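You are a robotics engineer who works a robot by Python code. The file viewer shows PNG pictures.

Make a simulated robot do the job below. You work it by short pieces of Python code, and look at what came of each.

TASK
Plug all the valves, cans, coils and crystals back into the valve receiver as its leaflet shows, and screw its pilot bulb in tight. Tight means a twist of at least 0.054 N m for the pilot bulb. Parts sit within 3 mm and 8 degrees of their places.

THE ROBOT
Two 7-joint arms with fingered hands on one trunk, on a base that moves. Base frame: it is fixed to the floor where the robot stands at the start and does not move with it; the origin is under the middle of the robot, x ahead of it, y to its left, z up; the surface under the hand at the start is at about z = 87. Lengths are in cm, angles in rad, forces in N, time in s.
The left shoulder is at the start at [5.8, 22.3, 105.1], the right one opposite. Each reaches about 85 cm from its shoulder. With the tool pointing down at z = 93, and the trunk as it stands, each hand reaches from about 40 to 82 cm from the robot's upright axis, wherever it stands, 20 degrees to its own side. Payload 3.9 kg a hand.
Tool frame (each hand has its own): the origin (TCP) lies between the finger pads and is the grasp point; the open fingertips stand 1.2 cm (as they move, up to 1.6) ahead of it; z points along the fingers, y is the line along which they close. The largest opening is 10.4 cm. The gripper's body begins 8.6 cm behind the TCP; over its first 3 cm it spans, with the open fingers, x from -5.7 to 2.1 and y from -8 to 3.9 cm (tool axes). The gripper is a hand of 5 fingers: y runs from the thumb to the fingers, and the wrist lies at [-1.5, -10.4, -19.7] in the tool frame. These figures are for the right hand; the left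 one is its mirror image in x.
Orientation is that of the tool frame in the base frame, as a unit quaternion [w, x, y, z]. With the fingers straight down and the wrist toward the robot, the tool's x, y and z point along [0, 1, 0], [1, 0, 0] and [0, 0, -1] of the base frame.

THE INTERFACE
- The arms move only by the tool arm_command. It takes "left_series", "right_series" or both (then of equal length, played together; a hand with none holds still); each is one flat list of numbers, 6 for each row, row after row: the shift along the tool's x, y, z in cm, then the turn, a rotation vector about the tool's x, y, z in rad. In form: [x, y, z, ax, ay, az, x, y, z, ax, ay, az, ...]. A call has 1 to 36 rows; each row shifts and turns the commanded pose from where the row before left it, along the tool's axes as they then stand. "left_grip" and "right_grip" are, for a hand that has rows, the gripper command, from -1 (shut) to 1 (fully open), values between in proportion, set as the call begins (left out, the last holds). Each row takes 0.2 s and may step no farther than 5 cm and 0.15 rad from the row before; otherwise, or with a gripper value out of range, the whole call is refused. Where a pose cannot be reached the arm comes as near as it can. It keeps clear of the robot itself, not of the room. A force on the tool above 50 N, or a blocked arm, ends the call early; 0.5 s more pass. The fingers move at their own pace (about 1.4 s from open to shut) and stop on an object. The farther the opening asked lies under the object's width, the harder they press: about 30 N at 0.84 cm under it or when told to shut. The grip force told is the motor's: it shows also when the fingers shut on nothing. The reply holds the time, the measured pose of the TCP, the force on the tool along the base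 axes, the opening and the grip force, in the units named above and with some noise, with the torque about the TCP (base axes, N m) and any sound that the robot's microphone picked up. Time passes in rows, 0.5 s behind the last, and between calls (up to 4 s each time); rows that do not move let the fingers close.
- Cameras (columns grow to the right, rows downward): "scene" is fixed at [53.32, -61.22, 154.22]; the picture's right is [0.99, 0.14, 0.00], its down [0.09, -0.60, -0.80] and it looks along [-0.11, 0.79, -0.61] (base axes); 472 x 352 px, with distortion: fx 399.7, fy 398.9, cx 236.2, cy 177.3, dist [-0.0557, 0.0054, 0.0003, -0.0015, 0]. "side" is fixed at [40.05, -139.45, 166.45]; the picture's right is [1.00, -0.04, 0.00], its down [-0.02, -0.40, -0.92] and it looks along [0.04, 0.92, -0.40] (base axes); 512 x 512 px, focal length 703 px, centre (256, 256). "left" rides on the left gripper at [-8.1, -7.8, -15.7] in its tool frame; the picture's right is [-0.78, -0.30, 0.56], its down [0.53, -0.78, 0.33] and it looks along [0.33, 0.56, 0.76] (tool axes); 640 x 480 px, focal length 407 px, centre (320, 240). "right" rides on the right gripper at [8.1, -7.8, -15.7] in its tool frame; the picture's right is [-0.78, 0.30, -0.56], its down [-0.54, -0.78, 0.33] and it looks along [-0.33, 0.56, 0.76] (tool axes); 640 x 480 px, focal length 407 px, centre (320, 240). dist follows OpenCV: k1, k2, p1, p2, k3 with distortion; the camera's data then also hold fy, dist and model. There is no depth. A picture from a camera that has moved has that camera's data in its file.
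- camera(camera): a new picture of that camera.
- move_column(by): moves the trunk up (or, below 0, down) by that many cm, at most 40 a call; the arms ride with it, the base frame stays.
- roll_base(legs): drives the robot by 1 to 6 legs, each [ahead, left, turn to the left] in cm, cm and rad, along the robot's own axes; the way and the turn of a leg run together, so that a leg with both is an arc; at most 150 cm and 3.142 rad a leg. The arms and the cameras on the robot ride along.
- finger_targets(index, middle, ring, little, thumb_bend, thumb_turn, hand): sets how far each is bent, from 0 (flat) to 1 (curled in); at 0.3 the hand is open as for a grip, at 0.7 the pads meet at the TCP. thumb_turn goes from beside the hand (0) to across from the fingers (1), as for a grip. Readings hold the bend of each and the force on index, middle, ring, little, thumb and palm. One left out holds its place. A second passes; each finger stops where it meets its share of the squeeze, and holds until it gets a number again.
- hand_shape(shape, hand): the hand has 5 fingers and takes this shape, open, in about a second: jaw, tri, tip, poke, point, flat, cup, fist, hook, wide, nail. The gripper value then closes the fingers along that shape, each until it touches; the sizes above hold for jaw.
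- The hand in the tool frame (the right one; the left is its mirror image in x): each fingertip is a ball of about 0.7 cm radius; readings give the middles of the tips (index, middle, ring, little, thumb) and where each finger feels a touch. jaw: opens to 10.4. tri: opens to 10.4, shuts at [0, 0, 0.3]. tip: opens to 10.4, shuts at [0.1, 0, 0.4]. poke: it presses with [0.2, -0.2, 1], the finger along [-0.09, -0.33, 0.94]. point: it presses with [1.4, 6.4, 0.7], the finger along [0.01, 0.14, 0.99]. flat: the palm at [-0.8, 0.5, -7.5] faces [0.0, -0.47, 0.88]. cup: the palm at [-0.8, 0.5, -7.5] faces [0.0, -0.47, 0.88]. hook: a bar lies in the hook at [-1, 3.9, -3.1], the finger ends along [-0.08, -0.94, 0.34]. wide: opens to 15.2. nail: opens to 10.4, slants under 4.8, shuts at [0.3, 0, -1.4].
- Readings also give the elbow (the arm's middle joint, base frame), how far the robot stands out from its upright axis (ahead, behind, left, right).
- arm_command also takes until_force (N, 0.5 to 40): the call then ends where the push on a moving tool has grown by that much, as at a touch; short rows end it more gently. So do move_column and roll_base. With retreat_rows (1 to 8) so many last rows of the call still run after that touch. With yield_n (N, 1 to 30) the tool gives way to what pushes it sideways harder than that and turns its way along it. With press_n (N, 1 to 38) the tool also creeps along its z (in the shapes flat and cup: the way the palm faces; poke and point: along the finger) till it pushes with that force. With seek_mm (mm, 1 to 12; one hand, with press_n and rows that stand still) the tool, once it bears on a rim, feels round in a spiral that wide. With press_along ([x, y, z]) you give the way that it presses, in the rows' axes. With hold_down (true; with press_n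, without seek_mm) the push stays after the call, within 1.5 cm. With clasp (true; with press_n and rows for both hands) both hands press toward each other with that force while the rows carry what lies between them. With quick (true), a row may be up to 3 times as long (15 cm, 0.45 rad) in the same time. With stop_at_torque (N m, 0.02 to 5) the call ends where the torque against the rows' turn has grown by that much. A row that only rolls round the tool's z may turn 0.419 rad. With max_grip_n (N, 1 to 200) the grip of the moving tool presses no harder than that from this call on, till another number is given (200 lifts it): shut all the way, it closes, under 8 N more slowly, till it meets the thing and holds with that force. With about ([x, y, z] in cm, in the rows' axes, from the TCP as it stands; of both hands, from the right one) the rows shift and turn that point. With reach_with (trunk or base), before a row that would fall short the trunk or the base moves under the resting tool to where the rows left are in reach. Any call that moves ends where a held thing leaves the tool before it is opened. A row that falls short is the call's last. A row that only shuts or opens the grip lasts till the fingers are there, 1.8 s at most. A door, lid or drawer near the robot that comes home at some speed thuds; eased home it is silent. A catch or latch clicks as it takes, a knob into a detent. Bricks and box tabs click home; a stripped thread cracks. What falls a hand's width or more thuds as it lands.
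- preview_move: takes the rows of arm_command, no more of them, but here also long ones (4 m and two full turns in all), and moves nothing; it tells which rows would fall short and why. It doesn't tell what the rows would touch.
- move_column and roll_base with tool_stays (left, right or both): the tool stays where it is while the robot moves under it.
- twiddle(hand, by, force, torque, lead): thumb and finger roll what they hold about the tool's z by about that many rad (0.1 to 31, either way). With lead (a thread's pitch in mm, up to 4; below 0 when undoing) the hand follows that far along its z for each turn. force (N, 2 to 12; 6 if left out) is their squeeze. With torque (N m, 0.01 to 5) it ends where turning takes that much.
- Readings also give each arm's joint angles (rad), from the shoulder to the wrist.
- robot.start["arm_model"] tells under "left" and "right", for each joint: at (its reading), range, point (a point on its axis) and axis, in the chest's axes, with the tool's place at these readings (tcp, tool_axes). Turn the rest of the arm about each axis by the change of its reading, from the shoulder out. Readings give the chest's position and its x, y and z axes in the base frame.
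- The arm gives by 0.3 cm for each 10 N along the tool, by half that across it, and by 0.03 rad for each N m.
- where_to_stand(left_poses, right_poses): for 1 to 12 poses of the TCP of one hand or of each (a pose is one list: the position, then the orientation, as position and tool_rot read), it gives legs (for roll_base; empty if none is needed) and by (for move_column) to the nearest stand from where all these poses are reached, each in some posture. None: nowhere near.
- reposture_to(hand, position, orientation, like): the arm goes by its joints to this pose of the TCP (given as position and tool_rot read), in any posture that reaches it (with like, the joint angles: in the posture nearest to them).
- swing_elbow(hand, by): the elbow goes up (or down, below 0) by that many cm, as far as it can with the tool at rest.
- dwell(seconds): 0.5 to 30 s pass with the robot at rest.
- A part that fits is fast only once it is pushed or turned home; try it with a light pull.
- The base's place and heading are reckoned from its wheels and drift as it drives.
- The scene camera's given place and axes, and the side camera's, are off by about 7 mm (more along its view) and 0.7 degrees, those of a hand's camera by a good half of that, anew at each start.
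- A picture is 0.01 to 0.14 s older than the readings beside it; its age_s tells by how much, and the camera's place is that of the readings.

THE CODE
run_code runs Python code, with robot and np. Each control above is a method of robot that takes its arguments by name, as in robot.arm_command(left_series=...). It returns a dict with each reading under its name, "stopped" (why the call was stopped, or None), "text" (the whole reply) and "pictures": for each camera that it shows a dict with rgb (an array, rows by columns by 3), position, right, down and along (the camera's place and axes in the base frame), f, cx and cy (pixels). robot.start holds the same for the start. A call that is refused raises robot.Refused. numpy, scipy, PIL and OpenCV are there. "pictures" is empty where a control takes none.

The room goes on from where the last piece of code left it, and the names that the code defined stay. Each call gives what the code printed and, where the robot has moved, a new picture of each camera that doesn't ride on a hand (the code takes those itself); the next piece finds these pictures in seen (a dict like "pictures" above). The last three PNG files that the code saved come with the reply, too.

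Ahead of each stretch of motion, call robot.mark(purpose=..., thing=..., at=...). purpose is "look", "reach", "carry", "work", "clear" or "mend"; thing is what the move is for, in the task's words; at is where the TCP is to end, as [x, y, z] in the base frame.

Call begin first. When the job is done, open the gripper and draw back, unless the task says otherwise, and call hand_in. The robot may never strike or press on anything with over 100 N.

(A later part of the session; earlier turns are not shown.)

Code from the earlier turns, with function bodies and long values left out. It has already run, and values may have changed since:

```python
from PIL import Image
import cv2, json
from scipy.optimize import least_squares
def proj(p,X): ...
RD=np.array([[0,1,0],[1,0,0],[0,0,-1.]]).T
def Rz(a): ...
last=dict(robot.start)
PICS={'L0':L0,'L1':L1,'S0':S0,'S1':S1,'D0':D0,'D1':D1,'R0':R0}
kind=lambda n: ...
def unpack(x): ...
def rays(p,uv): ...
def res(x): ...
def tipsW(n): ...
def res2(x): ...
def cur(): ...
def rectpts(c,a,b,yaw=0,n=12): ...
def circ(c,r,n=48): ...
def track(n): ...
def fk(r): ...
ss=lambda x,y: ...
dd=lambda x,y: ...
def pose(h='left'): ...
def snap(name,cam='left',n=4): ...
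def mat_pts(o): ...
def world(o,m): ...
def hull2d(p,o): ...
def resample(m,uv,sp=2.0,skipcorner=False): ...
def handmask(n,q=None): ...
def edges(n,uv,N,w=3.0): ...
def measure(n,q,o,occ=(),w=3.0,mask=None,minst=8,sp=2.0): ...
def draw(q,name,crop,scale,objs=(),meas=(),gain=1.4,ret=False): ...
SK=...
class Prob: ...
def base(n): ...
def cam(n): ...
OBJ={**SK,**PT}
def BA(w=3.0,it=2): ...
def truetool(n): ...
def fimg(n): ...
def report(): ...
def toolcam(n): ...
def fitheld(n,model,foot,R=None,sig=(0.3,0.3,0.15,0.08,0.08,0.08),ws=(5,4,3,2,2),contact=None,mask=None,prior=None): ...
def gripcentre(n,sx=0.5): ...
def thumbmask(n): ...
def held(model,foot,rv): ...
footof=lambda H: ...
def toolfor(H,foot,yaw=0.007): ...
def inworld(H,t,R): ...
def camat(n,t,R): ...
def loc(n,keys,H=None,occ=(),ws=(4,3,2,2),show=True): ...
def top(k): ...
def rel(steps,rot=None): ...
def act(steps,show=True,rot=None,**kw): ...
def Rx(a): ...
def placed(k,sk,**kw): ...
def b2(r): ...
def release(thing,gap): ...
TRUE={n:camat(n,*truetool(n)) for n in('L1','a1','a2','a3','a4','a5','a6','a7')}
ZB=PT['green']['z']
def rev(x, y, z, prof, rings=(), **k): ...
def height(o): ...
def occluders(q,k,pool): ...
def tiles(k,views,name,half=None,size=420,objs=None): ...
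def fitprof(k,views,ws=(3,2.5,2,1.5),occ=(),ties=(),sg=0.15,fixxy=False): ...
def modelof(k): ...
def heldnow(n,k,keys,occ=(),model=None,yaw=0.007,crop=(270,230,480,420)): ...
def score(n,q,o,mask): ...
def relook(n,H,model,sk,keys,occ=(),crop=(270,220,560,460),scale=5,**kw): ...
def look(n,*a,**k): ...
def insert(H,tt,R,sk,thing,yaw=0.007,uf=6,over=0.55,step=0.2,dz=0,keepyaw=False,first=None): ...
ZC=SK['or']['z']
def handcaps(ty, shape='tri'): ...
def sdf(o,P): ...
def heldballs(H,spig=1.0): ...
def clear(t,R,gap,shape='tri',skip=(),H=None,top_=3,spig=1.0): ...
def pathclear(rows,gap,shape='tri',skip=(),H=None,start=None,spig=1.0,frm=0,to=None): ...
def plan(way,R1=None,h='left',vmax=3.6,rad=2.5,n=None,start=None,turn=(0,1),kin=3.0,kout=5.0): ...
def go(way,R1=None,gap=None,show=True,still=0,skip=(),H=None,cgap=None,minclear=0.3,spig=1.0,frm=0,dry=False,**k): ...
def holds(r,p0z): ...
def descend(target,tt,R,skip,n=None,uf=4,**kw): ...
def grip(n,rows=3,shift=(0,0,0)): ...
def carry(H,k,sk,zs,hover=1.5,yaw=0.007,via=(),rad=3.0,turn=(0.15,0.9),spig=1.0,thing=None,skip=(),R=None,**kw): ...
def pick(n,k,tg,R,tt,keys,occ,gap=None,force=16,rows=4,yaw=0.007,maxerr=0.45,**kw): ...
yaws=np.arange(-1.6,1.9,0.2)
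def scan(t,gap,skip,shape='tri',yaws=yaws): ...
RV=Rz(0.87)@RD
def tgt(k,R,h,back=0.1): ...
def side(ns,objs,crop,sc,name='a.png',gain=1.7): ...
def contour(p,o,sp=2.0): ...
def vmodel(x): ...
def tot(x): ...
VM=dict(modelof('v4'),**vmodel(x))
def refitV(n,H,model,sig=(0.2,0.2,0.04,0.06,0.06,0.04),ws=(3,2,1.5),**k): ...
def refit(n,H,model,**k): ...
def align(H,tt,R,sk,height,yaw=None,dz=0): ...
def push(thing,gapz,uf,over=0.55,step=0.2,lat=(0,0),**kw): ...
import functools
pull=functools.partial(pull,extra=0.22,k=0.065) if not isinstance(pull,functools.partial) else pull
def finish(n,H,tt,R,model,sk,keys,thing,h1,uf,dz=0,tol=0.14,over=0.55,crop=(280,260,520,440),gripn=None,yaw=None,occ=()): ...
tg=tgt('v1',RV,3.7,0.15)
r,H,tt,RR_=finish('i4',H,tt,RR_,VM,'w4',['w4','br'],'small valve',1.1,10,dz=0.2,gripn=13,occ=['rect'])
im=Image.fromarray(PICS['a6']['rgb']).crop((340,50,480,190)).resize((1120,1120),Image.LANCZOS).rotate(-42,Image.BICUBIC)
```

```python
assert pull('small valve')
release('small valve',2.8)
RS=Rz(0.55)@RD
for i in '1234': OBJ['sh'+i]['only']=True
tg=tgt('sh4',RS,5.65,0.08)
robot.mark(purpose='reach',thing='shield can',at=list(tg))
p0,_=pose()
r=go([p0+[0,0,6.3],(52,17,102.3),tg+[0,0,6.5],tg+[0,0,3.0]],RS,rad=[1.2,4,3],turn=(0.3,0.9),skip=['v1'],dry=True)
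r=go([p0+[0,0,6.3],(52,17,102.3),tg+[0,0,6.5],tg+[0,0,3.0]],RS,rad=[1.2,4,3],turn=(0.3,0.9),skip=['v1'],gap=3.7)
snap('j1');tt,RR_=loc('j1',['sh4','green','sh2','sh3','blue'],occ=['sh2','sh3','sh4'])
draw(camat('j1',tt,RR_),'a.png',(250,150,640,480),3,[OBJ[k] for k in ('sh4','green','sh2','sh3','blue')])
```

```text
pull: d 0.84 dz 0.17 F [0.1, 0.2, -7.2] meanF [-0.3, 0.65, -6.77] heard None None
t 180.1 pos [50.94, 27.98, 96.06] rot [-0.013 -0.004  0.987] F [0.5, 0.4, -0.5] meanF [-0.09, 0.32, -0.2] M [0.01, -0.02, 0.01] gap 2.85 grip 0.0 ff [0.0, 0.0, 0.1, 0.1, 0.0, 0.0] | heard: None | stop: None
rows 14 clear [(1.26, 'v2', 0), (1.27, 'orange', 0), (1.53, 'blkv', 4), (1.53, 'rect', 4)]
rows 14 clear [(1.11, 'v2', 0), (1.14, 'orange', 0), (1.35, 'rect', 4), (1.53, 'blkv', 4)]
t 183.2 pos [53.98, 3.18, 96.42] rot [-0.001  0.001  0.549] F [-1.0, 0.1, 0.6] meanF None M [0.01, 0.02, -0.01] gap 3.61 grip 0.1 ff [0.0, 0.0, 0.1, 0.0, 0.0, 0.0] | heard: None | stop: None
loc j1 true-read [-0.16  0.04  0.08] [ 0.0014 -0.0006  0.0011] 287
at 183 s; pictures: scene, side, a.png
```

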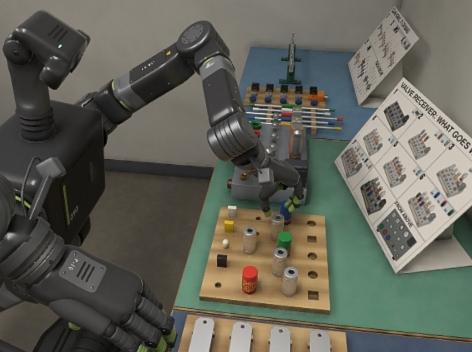

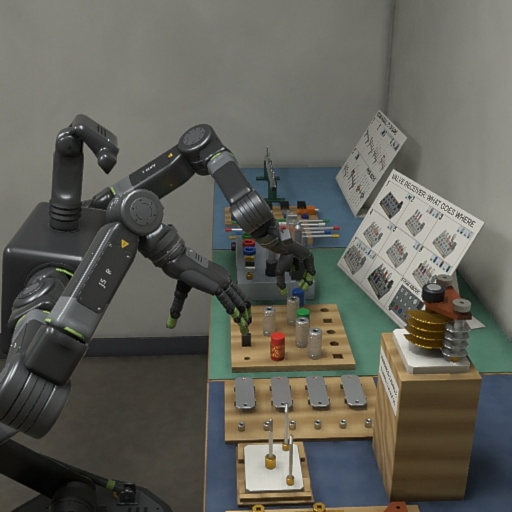

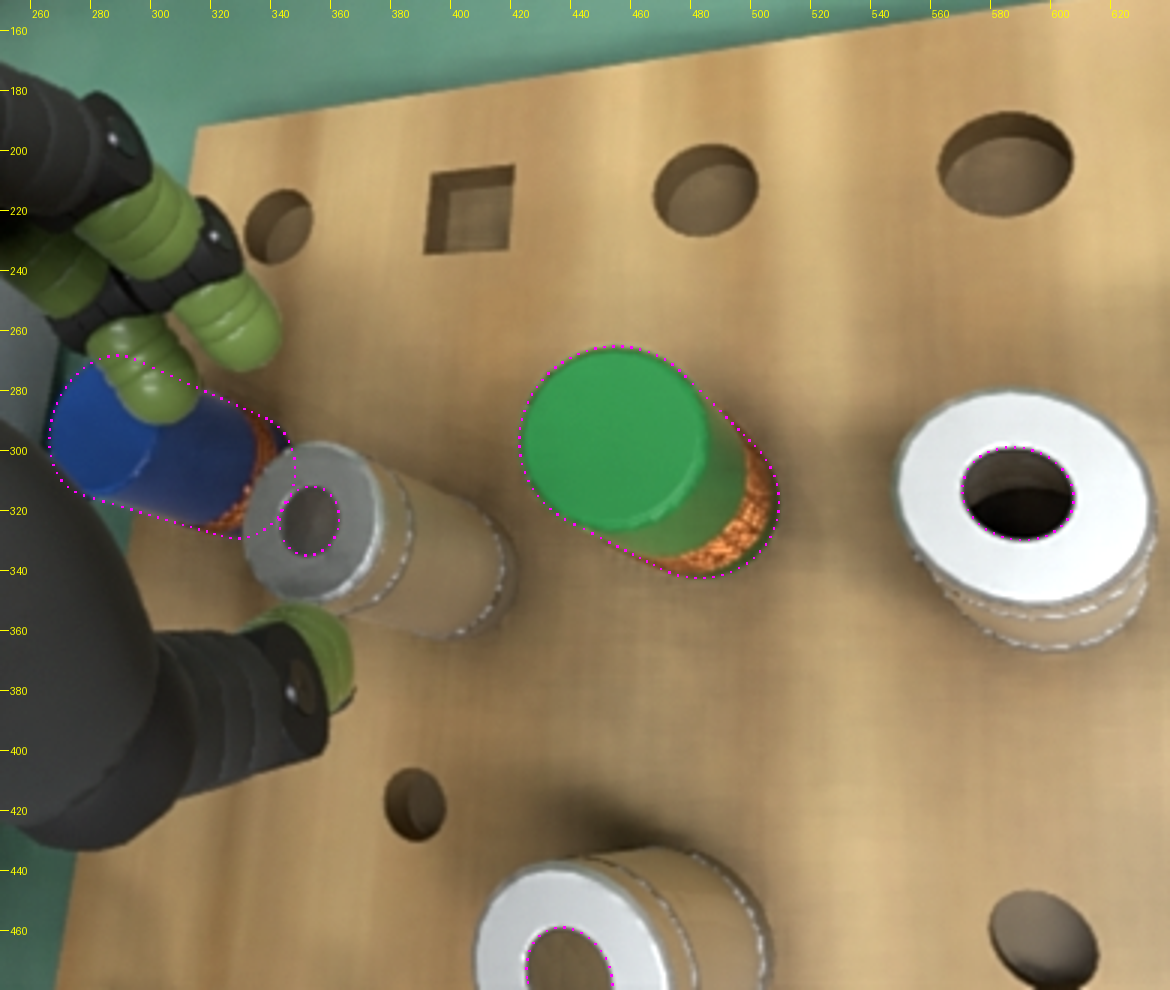

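```python
TRUE['j1']=camat('j1',tt,RR_)
_pull=pull.func
pull=functools.partial(_pull,extra=0.18,k=0.05)
SHM=rev(0,0,0,[(0,1.36),(6.05,1.36),(6.17,1.27)],[(6.17,0.585)])
def pick(n,k,tg,R,tt,keys,occ,gap=None,force=16,rows=4,yaw=0.007,maxerr=0.45,model=None,**kw):
    r=descend(tg,tt,R,[k],gap=gap,**kw)
    assert not r['stopped']
    snap(n+'a');t2,R2=loc(n+'a',[k]+keys,occ=occ);e=tg-t2;print('to go',e.round(2));TRUE[n+'a']=camat(n+'a',t2,R2)
    assert np.abs(e[:2]).max()<maxerr
    sh=np.where(np.abs(e)>0.07,e,0)*[1,1,0]
    grip(force,rows,sh)
    return heldnow(n+'b',k,keys,occ=occ,yaw=yaw,model=model)
H=pick('j2','sh4',tg,RS,tt,['green','sh2','sh3'],['sh2','sh3'],force=12,rows=5,model=SHM)
```

```text
rows 6 clear [(1.29, 'blue', 5), (2.48, 'sh3', 5), (2.86, 'green', 4), (4.49, 'board', 5)]
t 185.2 pos [53.79, 3.55, 93.08] rot [ 0.001 -0.004  0.549] F [0.5, -1.0, 0.6] meanF None M [0.05, -0.01, 0.0] gap 3.61 grip 0.1 ff [0.0, 0.0, 0.1, 0.1, 0.1, 0.1] | heard: None | stop: None
loc j2a true-read [0.01 0.06 0.11] [ 0.0008 -0.0017  0.0007] 266
to go [-0.09 -0.15 -0.06]
t 186.6 pos [53.61, 3.42, 93.2] rot [ 0.001 -0.004  0.549] F [0.6, -0.4, -0.9] meanF [0.15, 0.08, 0.21] M [-0.01, 0.02, -0.01] gap 2.0 grip 11.1 ff [4.6, 4.6, 0.0, 0.0, 9.7, 0.1] | heard: None | stop: None
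tips [[-0.93, 1.91, 0.43], [0.78, 1.6, 0.34], [2.47, -0.73, -6.01], [3.58, -0.71, -6.48], [0.08, -1.67, 0.18]] [[-0.79, 1.29, 0.37], [0.53, 1.25, 0.36], None, None, [-0.09, -1.26, 0.3]]
loc j2b true-read [ 0.02  0.02 -0.09] [ 0.0012 -0.0019  0.0012] 235
foot expected [-0.03  0.12  5.64] fit [0.13 0.31 5.62] [-0.03   0.047 -0.004]
at 187 s; pictures: scene, side, b.png
```

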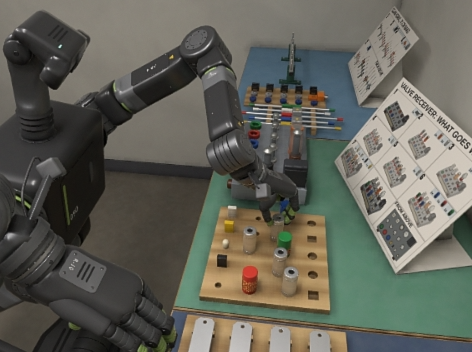

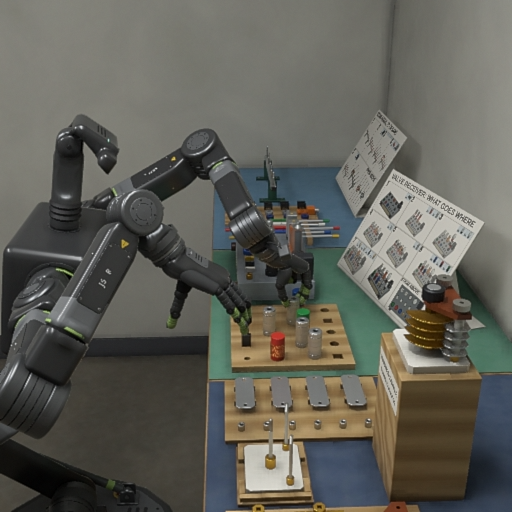

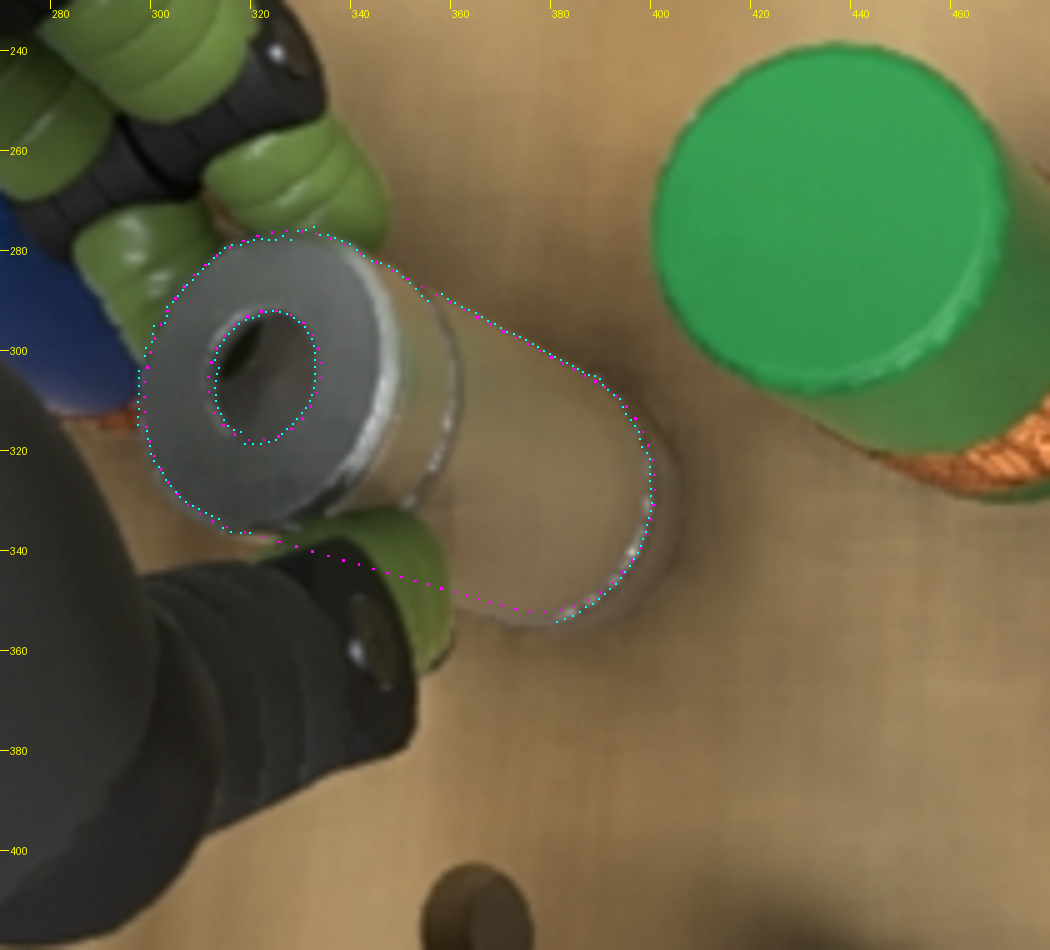

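```python
views=[('j1','sh4'),('j2a','sh4'),('f1','sh4'),('g1','sh4'),('h1','sh1'),('h1','sh2'),('a3','sh1'),('g1','sh3')]
def shm(x): return dict(prof=[(x[0],x[1]),(x[0]+0.15,1.36),(6.05,x[2]),(6.17,1.27)],rings=[(6.17,0.585)],only=False)
x=np.array([0.65,1.41,1.36])
def tot(x): return -sum(score(n,TRUE[n],dict(OBJ[k],**shm(x)),handmask(n)) for n,k in views)
for zb in np.arange(-0.2,1.2,0.1): print(round(zb,1),[round(-tot([zb,r_,1.36]),1) for r_ in(1.33,1.36,1.39,1.42,1.45)])
```

```text
-0.2 [np.float32(40.7), np.float32(41.0), np.float32(41.2), np.float32(40.6), np.float32(39.6)]
-0.1 [np.float32(40.1), np.float32(40.7), np.float32(41.4), np.float32(41.2), np.float32(40.2)]
0.0 [np.float32(40.2), np.float32(40.1), np.float32(41.0), np.float32(41.4), np.float32(40.8)]
0.1 [np.float32(40.8), np.float32(40.1), np.float32(40.5), np.float32(41.0), np.float32(40.9)]
0.2 [np.float32(41.3), np.float32(40.7), np.float32(40.5), np.float32(40.7), np.float32(40.6)]
0.3 [np.float32(41.5), np.float32(41.0), np.float32(40.7), np.float32(40.6), np.float32(40.5)]
0.4 [np.float32(41.9), np.float32(41.3), np.float32(41.1), np.float32(40.6), np.float32(40.2)]
0.5 [np.float32(42.8), np.float32(42.1), np.float32(41.6), np.float32(40.7), np.float32(40.1)]
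0.6 [np.float32(43.3), np.float32(43.2), np.float32(42.8), np.float32(41.4), np.float32(40.0)]
0.7 [np.float32(42.9), np.float32(43.7), np.float32(44.2), np.float32(42.9), np.float32(40.6)]
0.8 [np.float32(41.6), np.float32(42.8), np.float32(44.6), np.float32(44.5), np.float32(42.3)]
0.9 [np.float32(41.8), np.float32(41.5), np.float32(43.3), np.float32(45.0), np.float32(44.0)]
1.0 [np.float32(41.3), np.float32(41.9), np.float32(42.1), np.float32(43.4), np.float32(44.6)]
1.1 [np.float32(40.4), np.float32(41.3), np.float32(42.5), np.float32(42.4), np.float32(43.1)]
at 187 s; pictures: none, as the robot has not moved
```

```python
SHM=rev(0,0,0,[(0.85,1.41),(1.0,1.37),(6.05,1.37),(6.17,1.28)],[(6.17,0.585)])
H=fitheld('j2b',SHM,[-0.03,0.12,5.63],R=RS.T@Rz(0.007),sig=(0.15,0.15,0.03,0.04,0.04,0.04),ws=(3,2,1.5),mask=thumbmask('j2b'));print(footof(H).round(2),H['rv'].round(3))
draw(toolcam('j2b'),'b.png',(270,250,430,380),6,[H],[H['uv']])
_hb=heldballs
def heldballs(H,spig=1.0):
    if H.get('prof',[(0,0)])[0][0]>0.5: H=dict(H,prof=[(0,1.4),(6.17,1.4)]);spig=0
    return _hb(H,spig)
for i in '1234': OBJ['s'+i]=dict(k='rev',x=SK['w'+i]['x'],y=SK['w'+i]['y'],z=ZC-0.01,a=0.1,h=0.01)
t,R=toolfor(H,top('s1')+[0,0,6.3],0.42);print(t)
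r=carry(H,'sh4','s1',102,hover=6.3,yaw=0.42,via=[(48.8,17,106.2),(49.3,29,106.2),(50.5,42,105.5)],rad=[4,5,5,2,1.2],thing='shield can',minclear=0.45,dry=True)
```

```text
[-0.06 -0.01  5.63] [ 0.031  0.015 -0.001]
[ 50.54548736  45.42318194 103.44758407]
rows 19 clear [(0.75, 'blkv', 8), (0.89, 'v4', 18), (1.7, 'blue', 0), (2.07, 'green', 0)]
at 187 s; pictures: b.png
```

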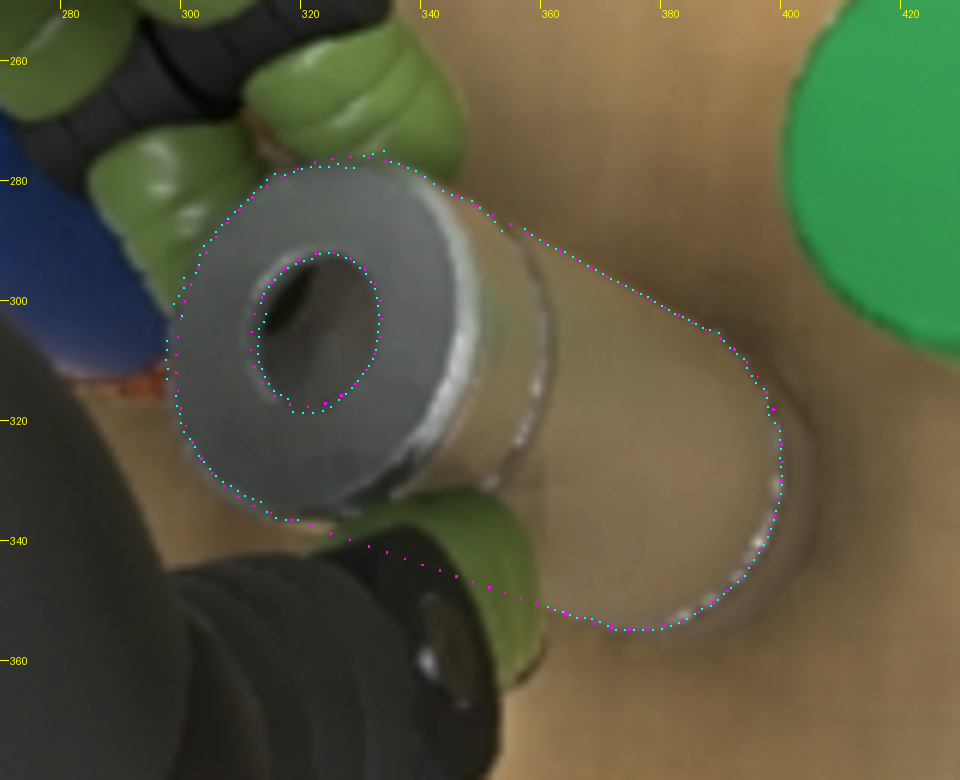

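```python
r=carry(H,'sh4','s1',102,hover=6.3,yaw=0.42,via=[(48,17,106.5),(48.7,29,106.3),(50.4,42,105.5)],rad=[4,5,5,2,1.2],thing='shield can',minclear=0.45)
snap('j3');H=refit('j3',H,SHM,span=0.15,ws=(2,1.5))
tt,RR_=pose()
draw(camat('j3',tt,RR_),'a.png',(240,150,640,480),3,[inworld(H,tt,RR_)]+[OBJ[k] for k in('w1','w2','w3','v4','v3','v2')],[H['uv']])
# front row sockets
OBJ.update(cg=dict(k='rev',x=44.68,y=46.05,z=ZC,a=3.3,h=1.05),cr=dict(k='rev',x=44.69,y=40.6,z=ZC,a=3.3,h=1.05),cb=dict(k='rev',x=44.7,y=35.0,z=ZC,a=3.3,h=1.05),
 bs=dict(k='rev',x=44.26,y=19.3,z=ZC,a=1.5,h=1.1))
for k,y in(('ksy',30.4),('ksb',27.0),('ksw',23.65)): OBJ[k]=dict(k='box',x=44.6,y=y,z=ZC,a=2.3,b=1.0,h=0.9,yaw=0.007)
for n,ks,HH in(('f3',['w1','w2','w3'],None),('g3',['w2','w3','w4'],None),('h3',['w3','w4'],None),('f4',['w1','w2','w3'],None),('h4a',['w3','w4'],None),('i4a',['w4','br'],None)):
    TRUE[n]=camat(n,*loc(n,ks,held(VM,[0.05,0,3.6],[0,0,0]),occ=['rect']))
FR=[OBJ[k] for k in('cg','cr','cb','ksy','ksb','ksw','bs')]
ims=[draw(TRUE[n],None,(240,370,520,480),3,FR,ret=True) for n in('f3','g3','h3','i3','e3')];W=Image.new('RGB',(1680,990))
for i,im in enumerate(ims): W.paste(im,(840*(i%2),330*(i//2)))
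W.save('c.png')
```

```text
rows 19 clear [(0.89, 'v4', 18), (0.98, 'blkv', 8), (1.7, 'blue', 0), (2.07, 'green', 0)]
t 191.5 pos [50.19, 45.56, 103.28] rot [ 0.004 -0.037  0.965] F [0.4, 0.2, -1.1] meanF None M [-0.04, 0.0, 0.02] gap 2.0 grip 11.8 ff [5.5, 5.6, 0.0, 0.0, 11.1, 0.0] | heard: None | stop: None
held [-0.18  0.02  5.57] moved [-0.12  0.03 -0.06] [-0.017 -0.027  0.003] score 5.09
loc f3 true-read [-0.03 -0.02 -0.01] [ 0.0002 -0.      0.0002] 158
loc g3 true-read [-0.11 -0.04  0.01] [0.0003 0.0003 0.0014] 160
loc h3 true-read [-0.06  0.05  0.02] [ 0.0001  0.0002 -0.0006] 126
loc f4 true-read [0.05 0.03 0.04] [-0.0002 -0.0003  0.0001] 157
loc h4a true-read [-0.1   0.01 -0.02] [-0.      0.0003 -0.0002] 121
loc i4a true-read [ 0.01  0.07 -0.  ] [ 0.0002 -0.0001  0.0003] 109
at 192 s; pictures: scene, side, a.png, c.png
```

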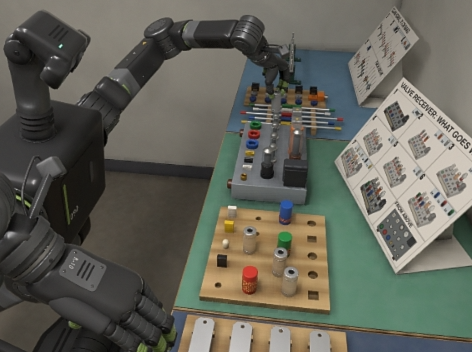

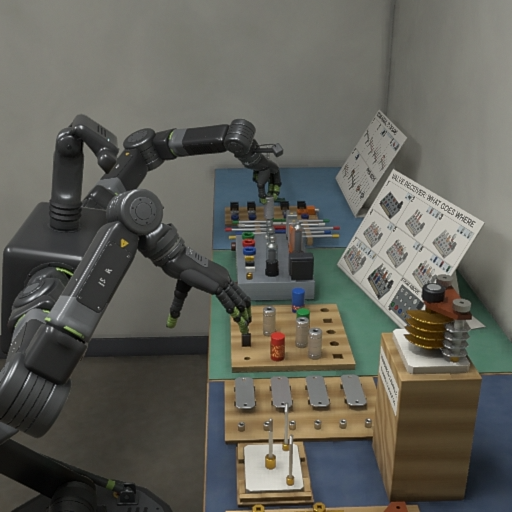

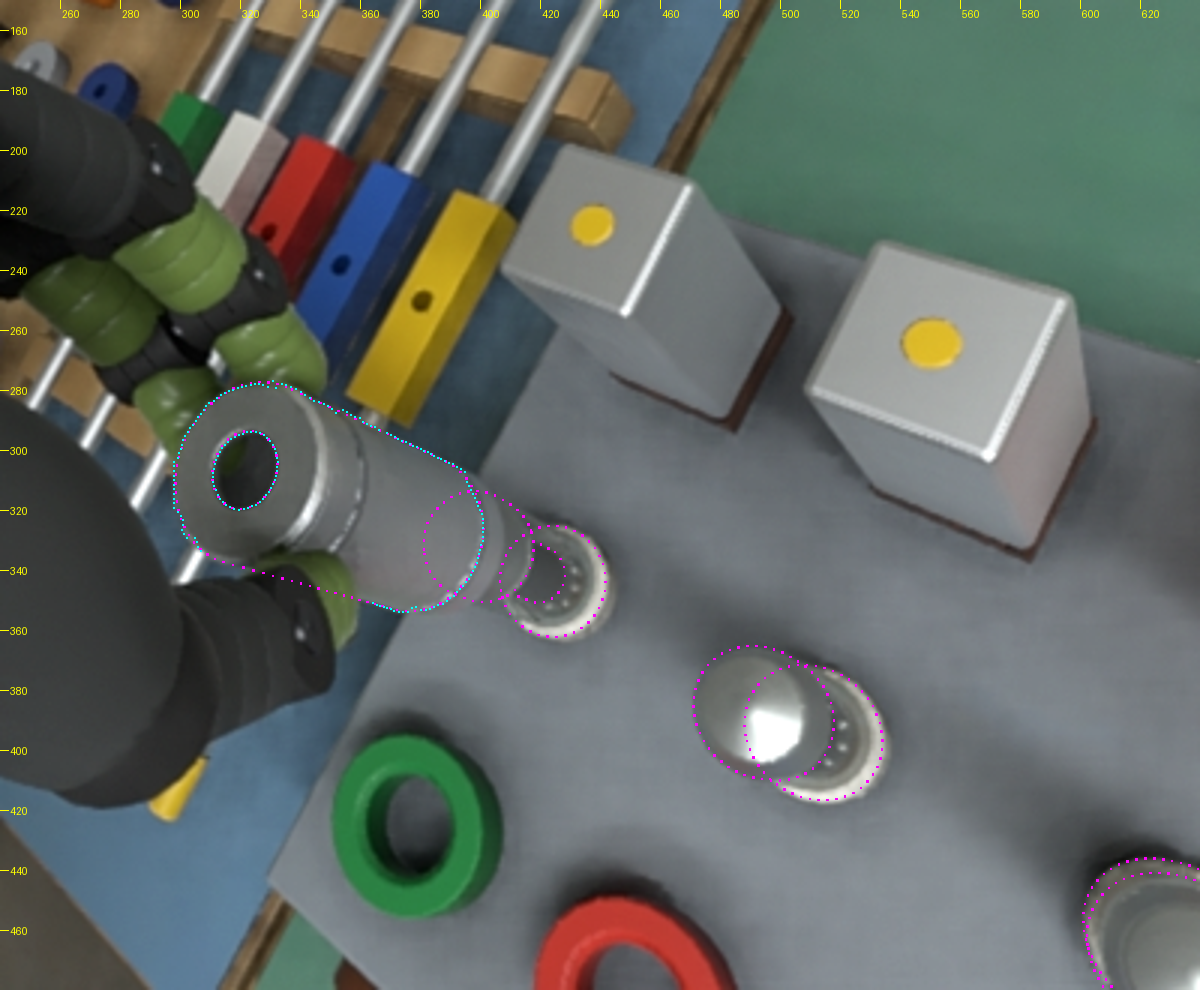

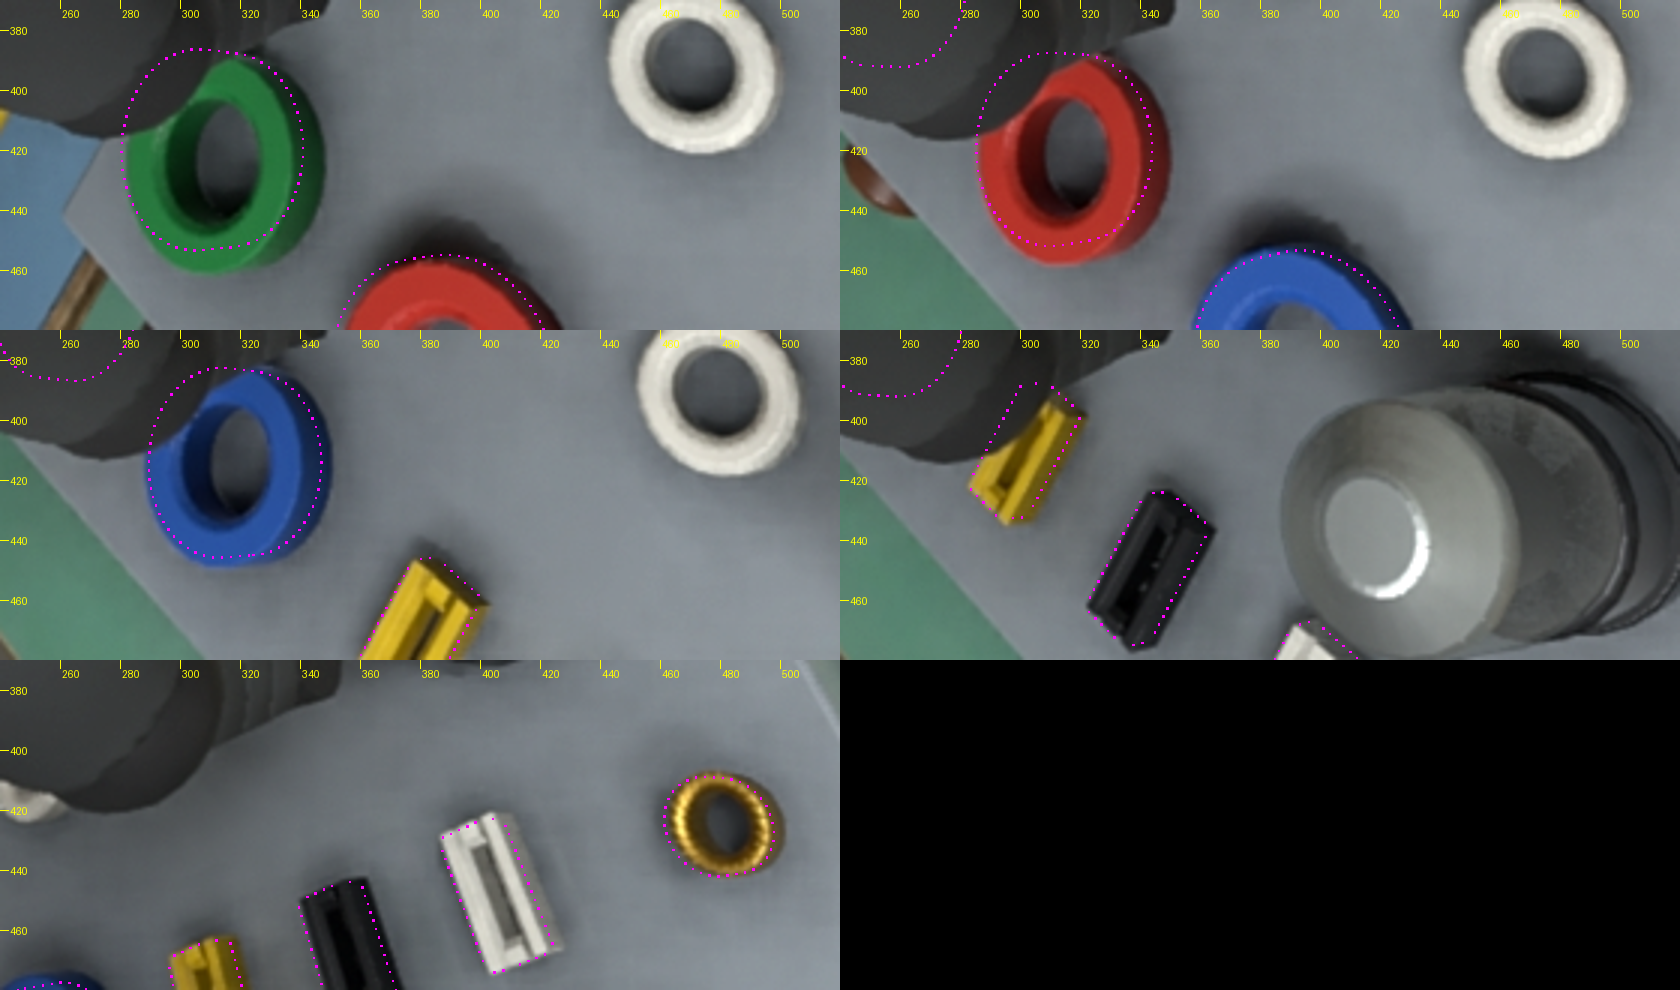

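```python
def fitgroup(ks,views,ws=(5,4,3,2,2),masks={},sgxy=0.5,fixed=()):
    o0=OBJ[ks[0]];isb=o0['k']=='box';x=np.r_[o0['a'],o0.get('b',o0['a']),o0['h'],[v for k in ks for v in(OBJ[k]['x'],OBJ[k]['y'],OBJ[k].get('yaw',0))]];x0=x.copy()
    mk=lambda x,i:dict(OBJ[ks[i]],a=x[0],b=x[1] if isb else x[0],h=x[2],x=x[3+3*i],y=x[4+3*i],yaw=x[5+3*i])
    for w in ws:
        D=[]
        for n in views:
            m=handmask(n)|masks.get(n,0)
            for i,k in enumerate(ks):
                if (np.array([OBJ[k][c] for c in 'xyz'])-TRUE[n]['position'])@TRUE[n]['along']<5: continue
                M,N,uv,wt=measure(n,TRUE[n],mk(x,i),w=w if kind(n)=='L' else min(w,1.5),mask=m,sp=1.5)
                if len(M)>3: D.append((TRUE[n],i,M,N,uv,wt))
        def f(x):
            r=np.concatenate([((proj(q,world(mk(x,i),M))-uv)*N).sum(1)*wt/0.7 for q,i,M,N,uv,wt in D])
            return np.r_[np.sign(r)*np.sqrt(np.log1p(r*r)),(x-x0)/np.r_[[1e-4 if j in fixed else 0.2 for j in range(3)],[sgxy,sgxy,0.01 if isb else 1e-4]*len(ks)]]
        s_=least_squares(f,x);x=s_.x
    for i,k in enumerate(ks): OBJ[k]=mk(x,i)
    print(ks,x.round(3))
TRUE['j3']=camat('j3',*loc('j3',['v3','v4','w1','sq1','sq2'],H,occ=['ifA','ifB','v4']))
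OBJ['cg'].update(x=44.52,y=45.7);OBJ['cr'].update(x=44.55,y=40.3);OBJ['cb'].update(x=44.6,y=34.85)
fitgroup(['cg','cr','cb'],['f3','f4','g3','h3','h4a','j3','e3'])
def polymask(pts):
    m=np.zeros((480,640),np.uint8);cv2.fillPoly(m,[np.array(pts,np.int32)],1);return m
MK={n:polymask(hull2d(TRUE[n],OBJ['blkv'])[1]) for n in('i3','i4a')}
fitgroup(['ksy','ksb','ksw'],['h3','i3','i4a','e3','e5'],ws=(3,2,2),masks=MK)
fitgroup(['bs'],['e3','e5','S_c1','D_b1'],ws=(3,2,2))
FR=[OBJ[k] for k in('cg','cr','cb','ksy','ksb','ksw','bs')]
ims=[draw(TRUE[n],None,(240,370,520,480),3,FR,ret=True) for n in('f3','g3','h3','i3','e3','j3')];W=Image.new('RGB',(1680,990))
for i,im in enumerate(ims): W.paste(im,(840*(i%2),330*(i//2)))
W.save('c.png')
```

```text
loc j3 true-read [ 0.01 -0.03  0.05] [-0.0003  0.0012 -0.0006] 260
['cg', 'cr', 'cb'] [ 3.527  3.3    1.196 44.696 45.647 -0.    44.735 40.274 -0.    44.759 34.877  0.   ]
['ksy', 'ksb', 'ksw'] [ 2.364  1.18   0.813 44.598 30.33   0.006 44.595 26.936  0.003 44.63  23.554  0.005]
['bs'] [ 1.321  1.5    0.888 44.25  19.269  0.   ]
at 192 s; pictures: c.png
```

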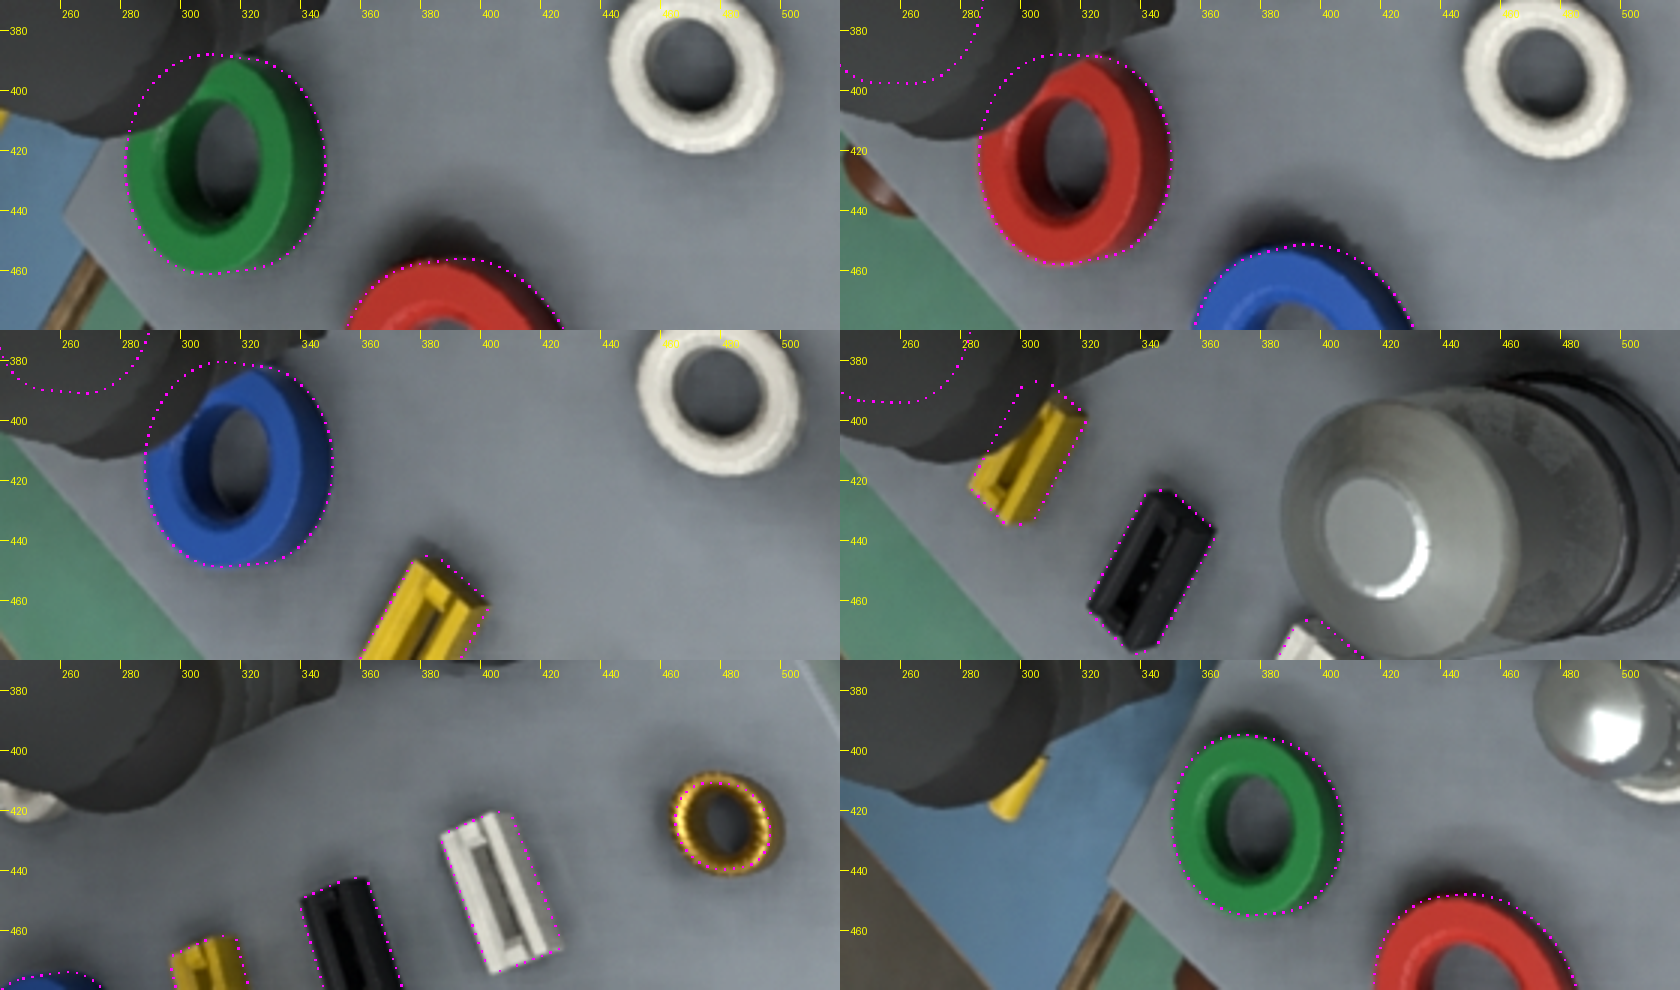

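```python
import inspect
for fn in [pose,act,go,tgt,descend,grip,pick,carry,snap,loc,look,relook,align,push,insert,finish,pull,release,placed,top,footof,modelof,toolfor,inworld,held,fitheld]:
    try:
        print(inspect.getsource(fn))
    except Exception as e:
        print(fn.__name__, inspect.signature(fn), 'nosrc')
print(H); print(SHM); print(pose())
```

```text
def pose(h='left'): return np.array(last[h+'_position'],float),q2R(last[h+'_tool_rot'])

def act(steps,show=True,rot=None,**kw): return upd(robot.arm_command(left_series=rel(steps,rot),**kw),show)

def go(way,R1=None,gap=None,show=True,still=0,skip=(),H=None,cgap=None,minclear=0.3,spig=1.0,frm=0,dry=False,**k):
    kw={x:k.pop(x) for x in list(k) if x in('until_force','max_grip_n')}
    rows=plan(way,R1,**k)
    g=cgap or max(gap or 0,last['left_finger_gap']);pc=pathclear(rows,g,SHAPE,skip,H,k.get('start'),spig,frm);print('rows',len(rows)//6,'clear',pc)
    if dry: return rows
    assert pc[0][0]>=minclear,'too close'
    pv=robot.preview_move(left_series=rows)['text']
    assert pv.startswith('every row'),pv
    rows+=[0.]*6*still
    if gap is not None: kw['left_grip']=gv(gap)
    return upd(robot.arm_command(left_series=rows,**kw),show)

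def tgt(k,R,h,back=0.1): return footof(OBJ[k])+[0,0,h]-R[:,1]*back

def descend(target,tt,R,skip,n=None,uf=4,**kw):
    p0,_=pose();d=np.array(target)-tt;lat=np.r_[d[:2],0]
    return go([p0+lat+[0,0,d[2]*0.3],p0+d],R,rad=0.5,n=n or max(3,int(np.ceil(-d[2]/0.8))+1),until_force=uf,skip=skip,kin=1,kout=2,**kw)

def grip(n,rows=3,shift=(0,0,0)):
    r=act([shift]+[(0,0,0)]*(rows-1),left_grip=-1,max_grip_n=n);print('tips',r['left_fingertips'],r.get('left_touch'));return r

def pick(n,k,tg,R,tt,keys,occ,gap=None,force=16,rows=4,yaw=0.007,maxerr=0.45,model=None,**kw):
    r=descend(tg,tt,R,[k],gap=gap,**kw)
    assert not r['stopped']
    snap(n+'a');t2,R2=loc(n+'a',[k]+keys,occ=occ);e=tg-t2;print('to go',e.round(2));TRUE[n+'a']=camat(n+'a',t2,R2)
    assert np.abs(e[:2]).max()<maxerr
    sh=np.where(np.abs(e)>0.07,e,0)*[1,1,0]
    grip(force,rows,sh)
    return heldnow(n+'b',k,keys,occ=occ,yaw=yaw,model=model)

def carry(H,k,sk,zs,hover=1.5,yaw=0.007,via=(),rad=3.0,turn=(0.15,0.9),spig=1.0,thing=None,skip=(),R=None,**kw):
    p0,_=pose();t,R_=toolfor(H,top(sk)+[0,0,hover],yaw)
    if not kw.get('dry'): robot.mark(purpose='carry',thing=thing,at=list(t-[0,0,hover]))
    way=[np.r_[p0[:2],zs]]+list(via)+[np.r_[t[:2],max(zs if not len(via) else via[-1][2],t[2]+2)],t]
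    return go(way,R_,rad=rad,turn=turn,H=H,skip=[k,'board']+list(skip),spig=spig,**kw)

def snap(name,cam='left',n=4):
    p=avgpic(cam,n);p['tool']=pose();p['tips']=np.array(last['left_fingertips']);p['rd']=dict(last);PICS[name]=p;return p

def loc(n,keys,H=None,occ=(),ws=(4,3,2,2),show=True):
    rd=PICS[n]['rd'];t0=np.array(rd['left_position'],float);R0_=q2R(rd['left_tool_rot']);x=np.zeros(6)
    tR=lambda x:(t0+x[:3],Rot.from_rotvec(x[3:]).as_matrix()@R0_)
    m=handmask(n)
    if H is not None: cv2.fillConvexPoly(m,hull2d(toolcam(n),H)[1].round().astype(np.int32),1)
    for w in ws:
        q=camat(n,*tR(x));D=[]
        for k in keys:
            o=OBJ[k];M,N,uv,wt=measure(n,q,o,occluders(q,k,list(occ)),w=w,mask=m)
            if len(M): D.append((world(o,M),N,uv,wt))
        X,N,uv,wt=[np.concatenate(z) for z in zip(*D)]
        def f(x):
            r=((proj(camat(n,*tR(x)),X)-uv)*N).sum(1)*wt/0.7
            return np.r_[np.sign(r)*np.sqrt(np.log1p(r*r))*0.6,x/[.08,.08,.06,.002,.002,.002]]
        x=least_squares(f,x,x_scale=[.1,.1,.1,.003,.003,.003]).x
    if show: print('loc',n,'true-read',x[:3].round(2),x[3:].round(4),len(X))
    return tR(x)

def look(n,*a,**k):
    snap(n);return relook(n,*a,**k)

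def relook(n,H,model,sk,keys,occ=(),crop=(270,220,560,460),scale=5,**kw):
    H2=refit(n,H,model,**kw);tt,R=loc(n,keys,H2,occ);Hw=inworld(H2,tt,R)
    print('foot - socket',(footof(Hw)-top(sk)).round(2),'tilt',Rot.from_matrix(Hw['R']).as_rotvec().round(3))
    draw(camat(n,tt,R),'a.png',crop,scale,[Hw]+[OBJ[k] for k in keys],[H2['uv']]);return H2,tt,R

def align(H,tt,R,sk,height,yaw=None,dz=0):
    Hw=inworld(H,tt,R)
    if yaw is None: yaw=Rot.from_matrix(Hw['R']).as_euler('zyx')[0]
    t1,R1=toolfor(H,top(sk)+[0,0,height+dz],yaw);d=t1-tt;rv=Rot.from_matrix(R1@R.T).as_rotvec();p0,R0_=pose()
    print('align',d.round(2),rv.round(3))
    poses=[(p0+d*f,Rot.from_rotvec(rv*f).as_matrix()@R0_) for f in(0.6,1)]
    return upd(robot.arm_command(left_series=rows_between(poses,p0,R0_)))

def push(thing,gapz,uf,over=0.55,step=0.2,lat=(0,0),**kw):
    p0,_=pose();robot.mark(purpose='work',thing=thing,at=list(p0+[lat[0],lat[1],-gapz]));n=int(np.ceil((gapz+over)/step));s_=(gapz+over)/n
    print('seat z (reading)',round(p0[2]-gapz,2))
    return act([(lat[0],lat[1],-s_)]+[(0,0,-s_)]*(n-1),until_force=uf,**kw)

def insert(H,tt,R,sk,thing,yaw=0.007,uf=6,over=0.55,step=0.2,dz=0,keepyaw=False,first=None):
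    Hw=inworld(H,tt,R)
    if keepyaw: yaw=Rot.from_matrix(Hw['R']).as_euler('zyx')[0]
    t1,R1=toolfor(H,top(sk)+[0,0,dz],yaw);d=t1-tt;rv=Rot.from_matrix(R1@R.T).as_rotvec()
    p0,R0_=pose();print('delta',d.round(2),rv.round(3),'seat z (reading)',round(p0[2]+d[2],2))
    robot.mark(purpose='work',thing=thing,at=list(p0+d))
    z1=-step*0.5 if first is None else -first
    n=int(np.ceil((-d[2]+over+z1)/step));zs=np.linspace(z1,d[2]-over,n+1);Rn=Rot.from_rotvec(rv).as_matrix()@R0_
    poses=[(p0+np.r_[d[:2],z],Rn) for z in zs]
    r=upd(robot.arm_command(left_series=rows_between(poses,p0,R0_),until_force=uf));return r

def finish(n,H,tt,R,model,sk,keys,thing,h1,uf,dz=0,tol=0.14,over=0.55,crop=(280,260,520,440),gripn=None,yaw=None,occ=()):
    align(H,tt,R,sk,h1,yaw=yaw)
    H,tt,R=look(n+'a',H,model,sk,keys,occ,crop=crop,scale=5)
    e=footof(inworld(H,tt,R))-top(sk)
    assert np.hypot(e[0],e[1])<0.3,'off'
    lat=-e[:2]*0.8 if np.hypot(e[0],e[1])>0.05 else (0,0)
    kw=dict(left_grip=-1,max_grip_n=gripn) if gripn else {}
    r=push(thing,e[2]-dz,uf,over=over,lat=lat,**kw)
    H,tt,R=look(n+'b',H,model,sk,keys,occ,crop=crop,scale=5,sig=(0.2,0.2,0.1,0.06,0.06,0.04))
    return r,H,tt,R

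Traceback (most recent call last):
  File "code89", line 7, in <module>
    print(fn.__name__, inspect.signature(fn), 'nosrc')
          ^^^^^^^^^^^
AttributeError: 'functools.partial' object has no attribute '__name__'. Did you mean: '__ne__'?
at 192 s; pictures: none, as the robot has not moved
```

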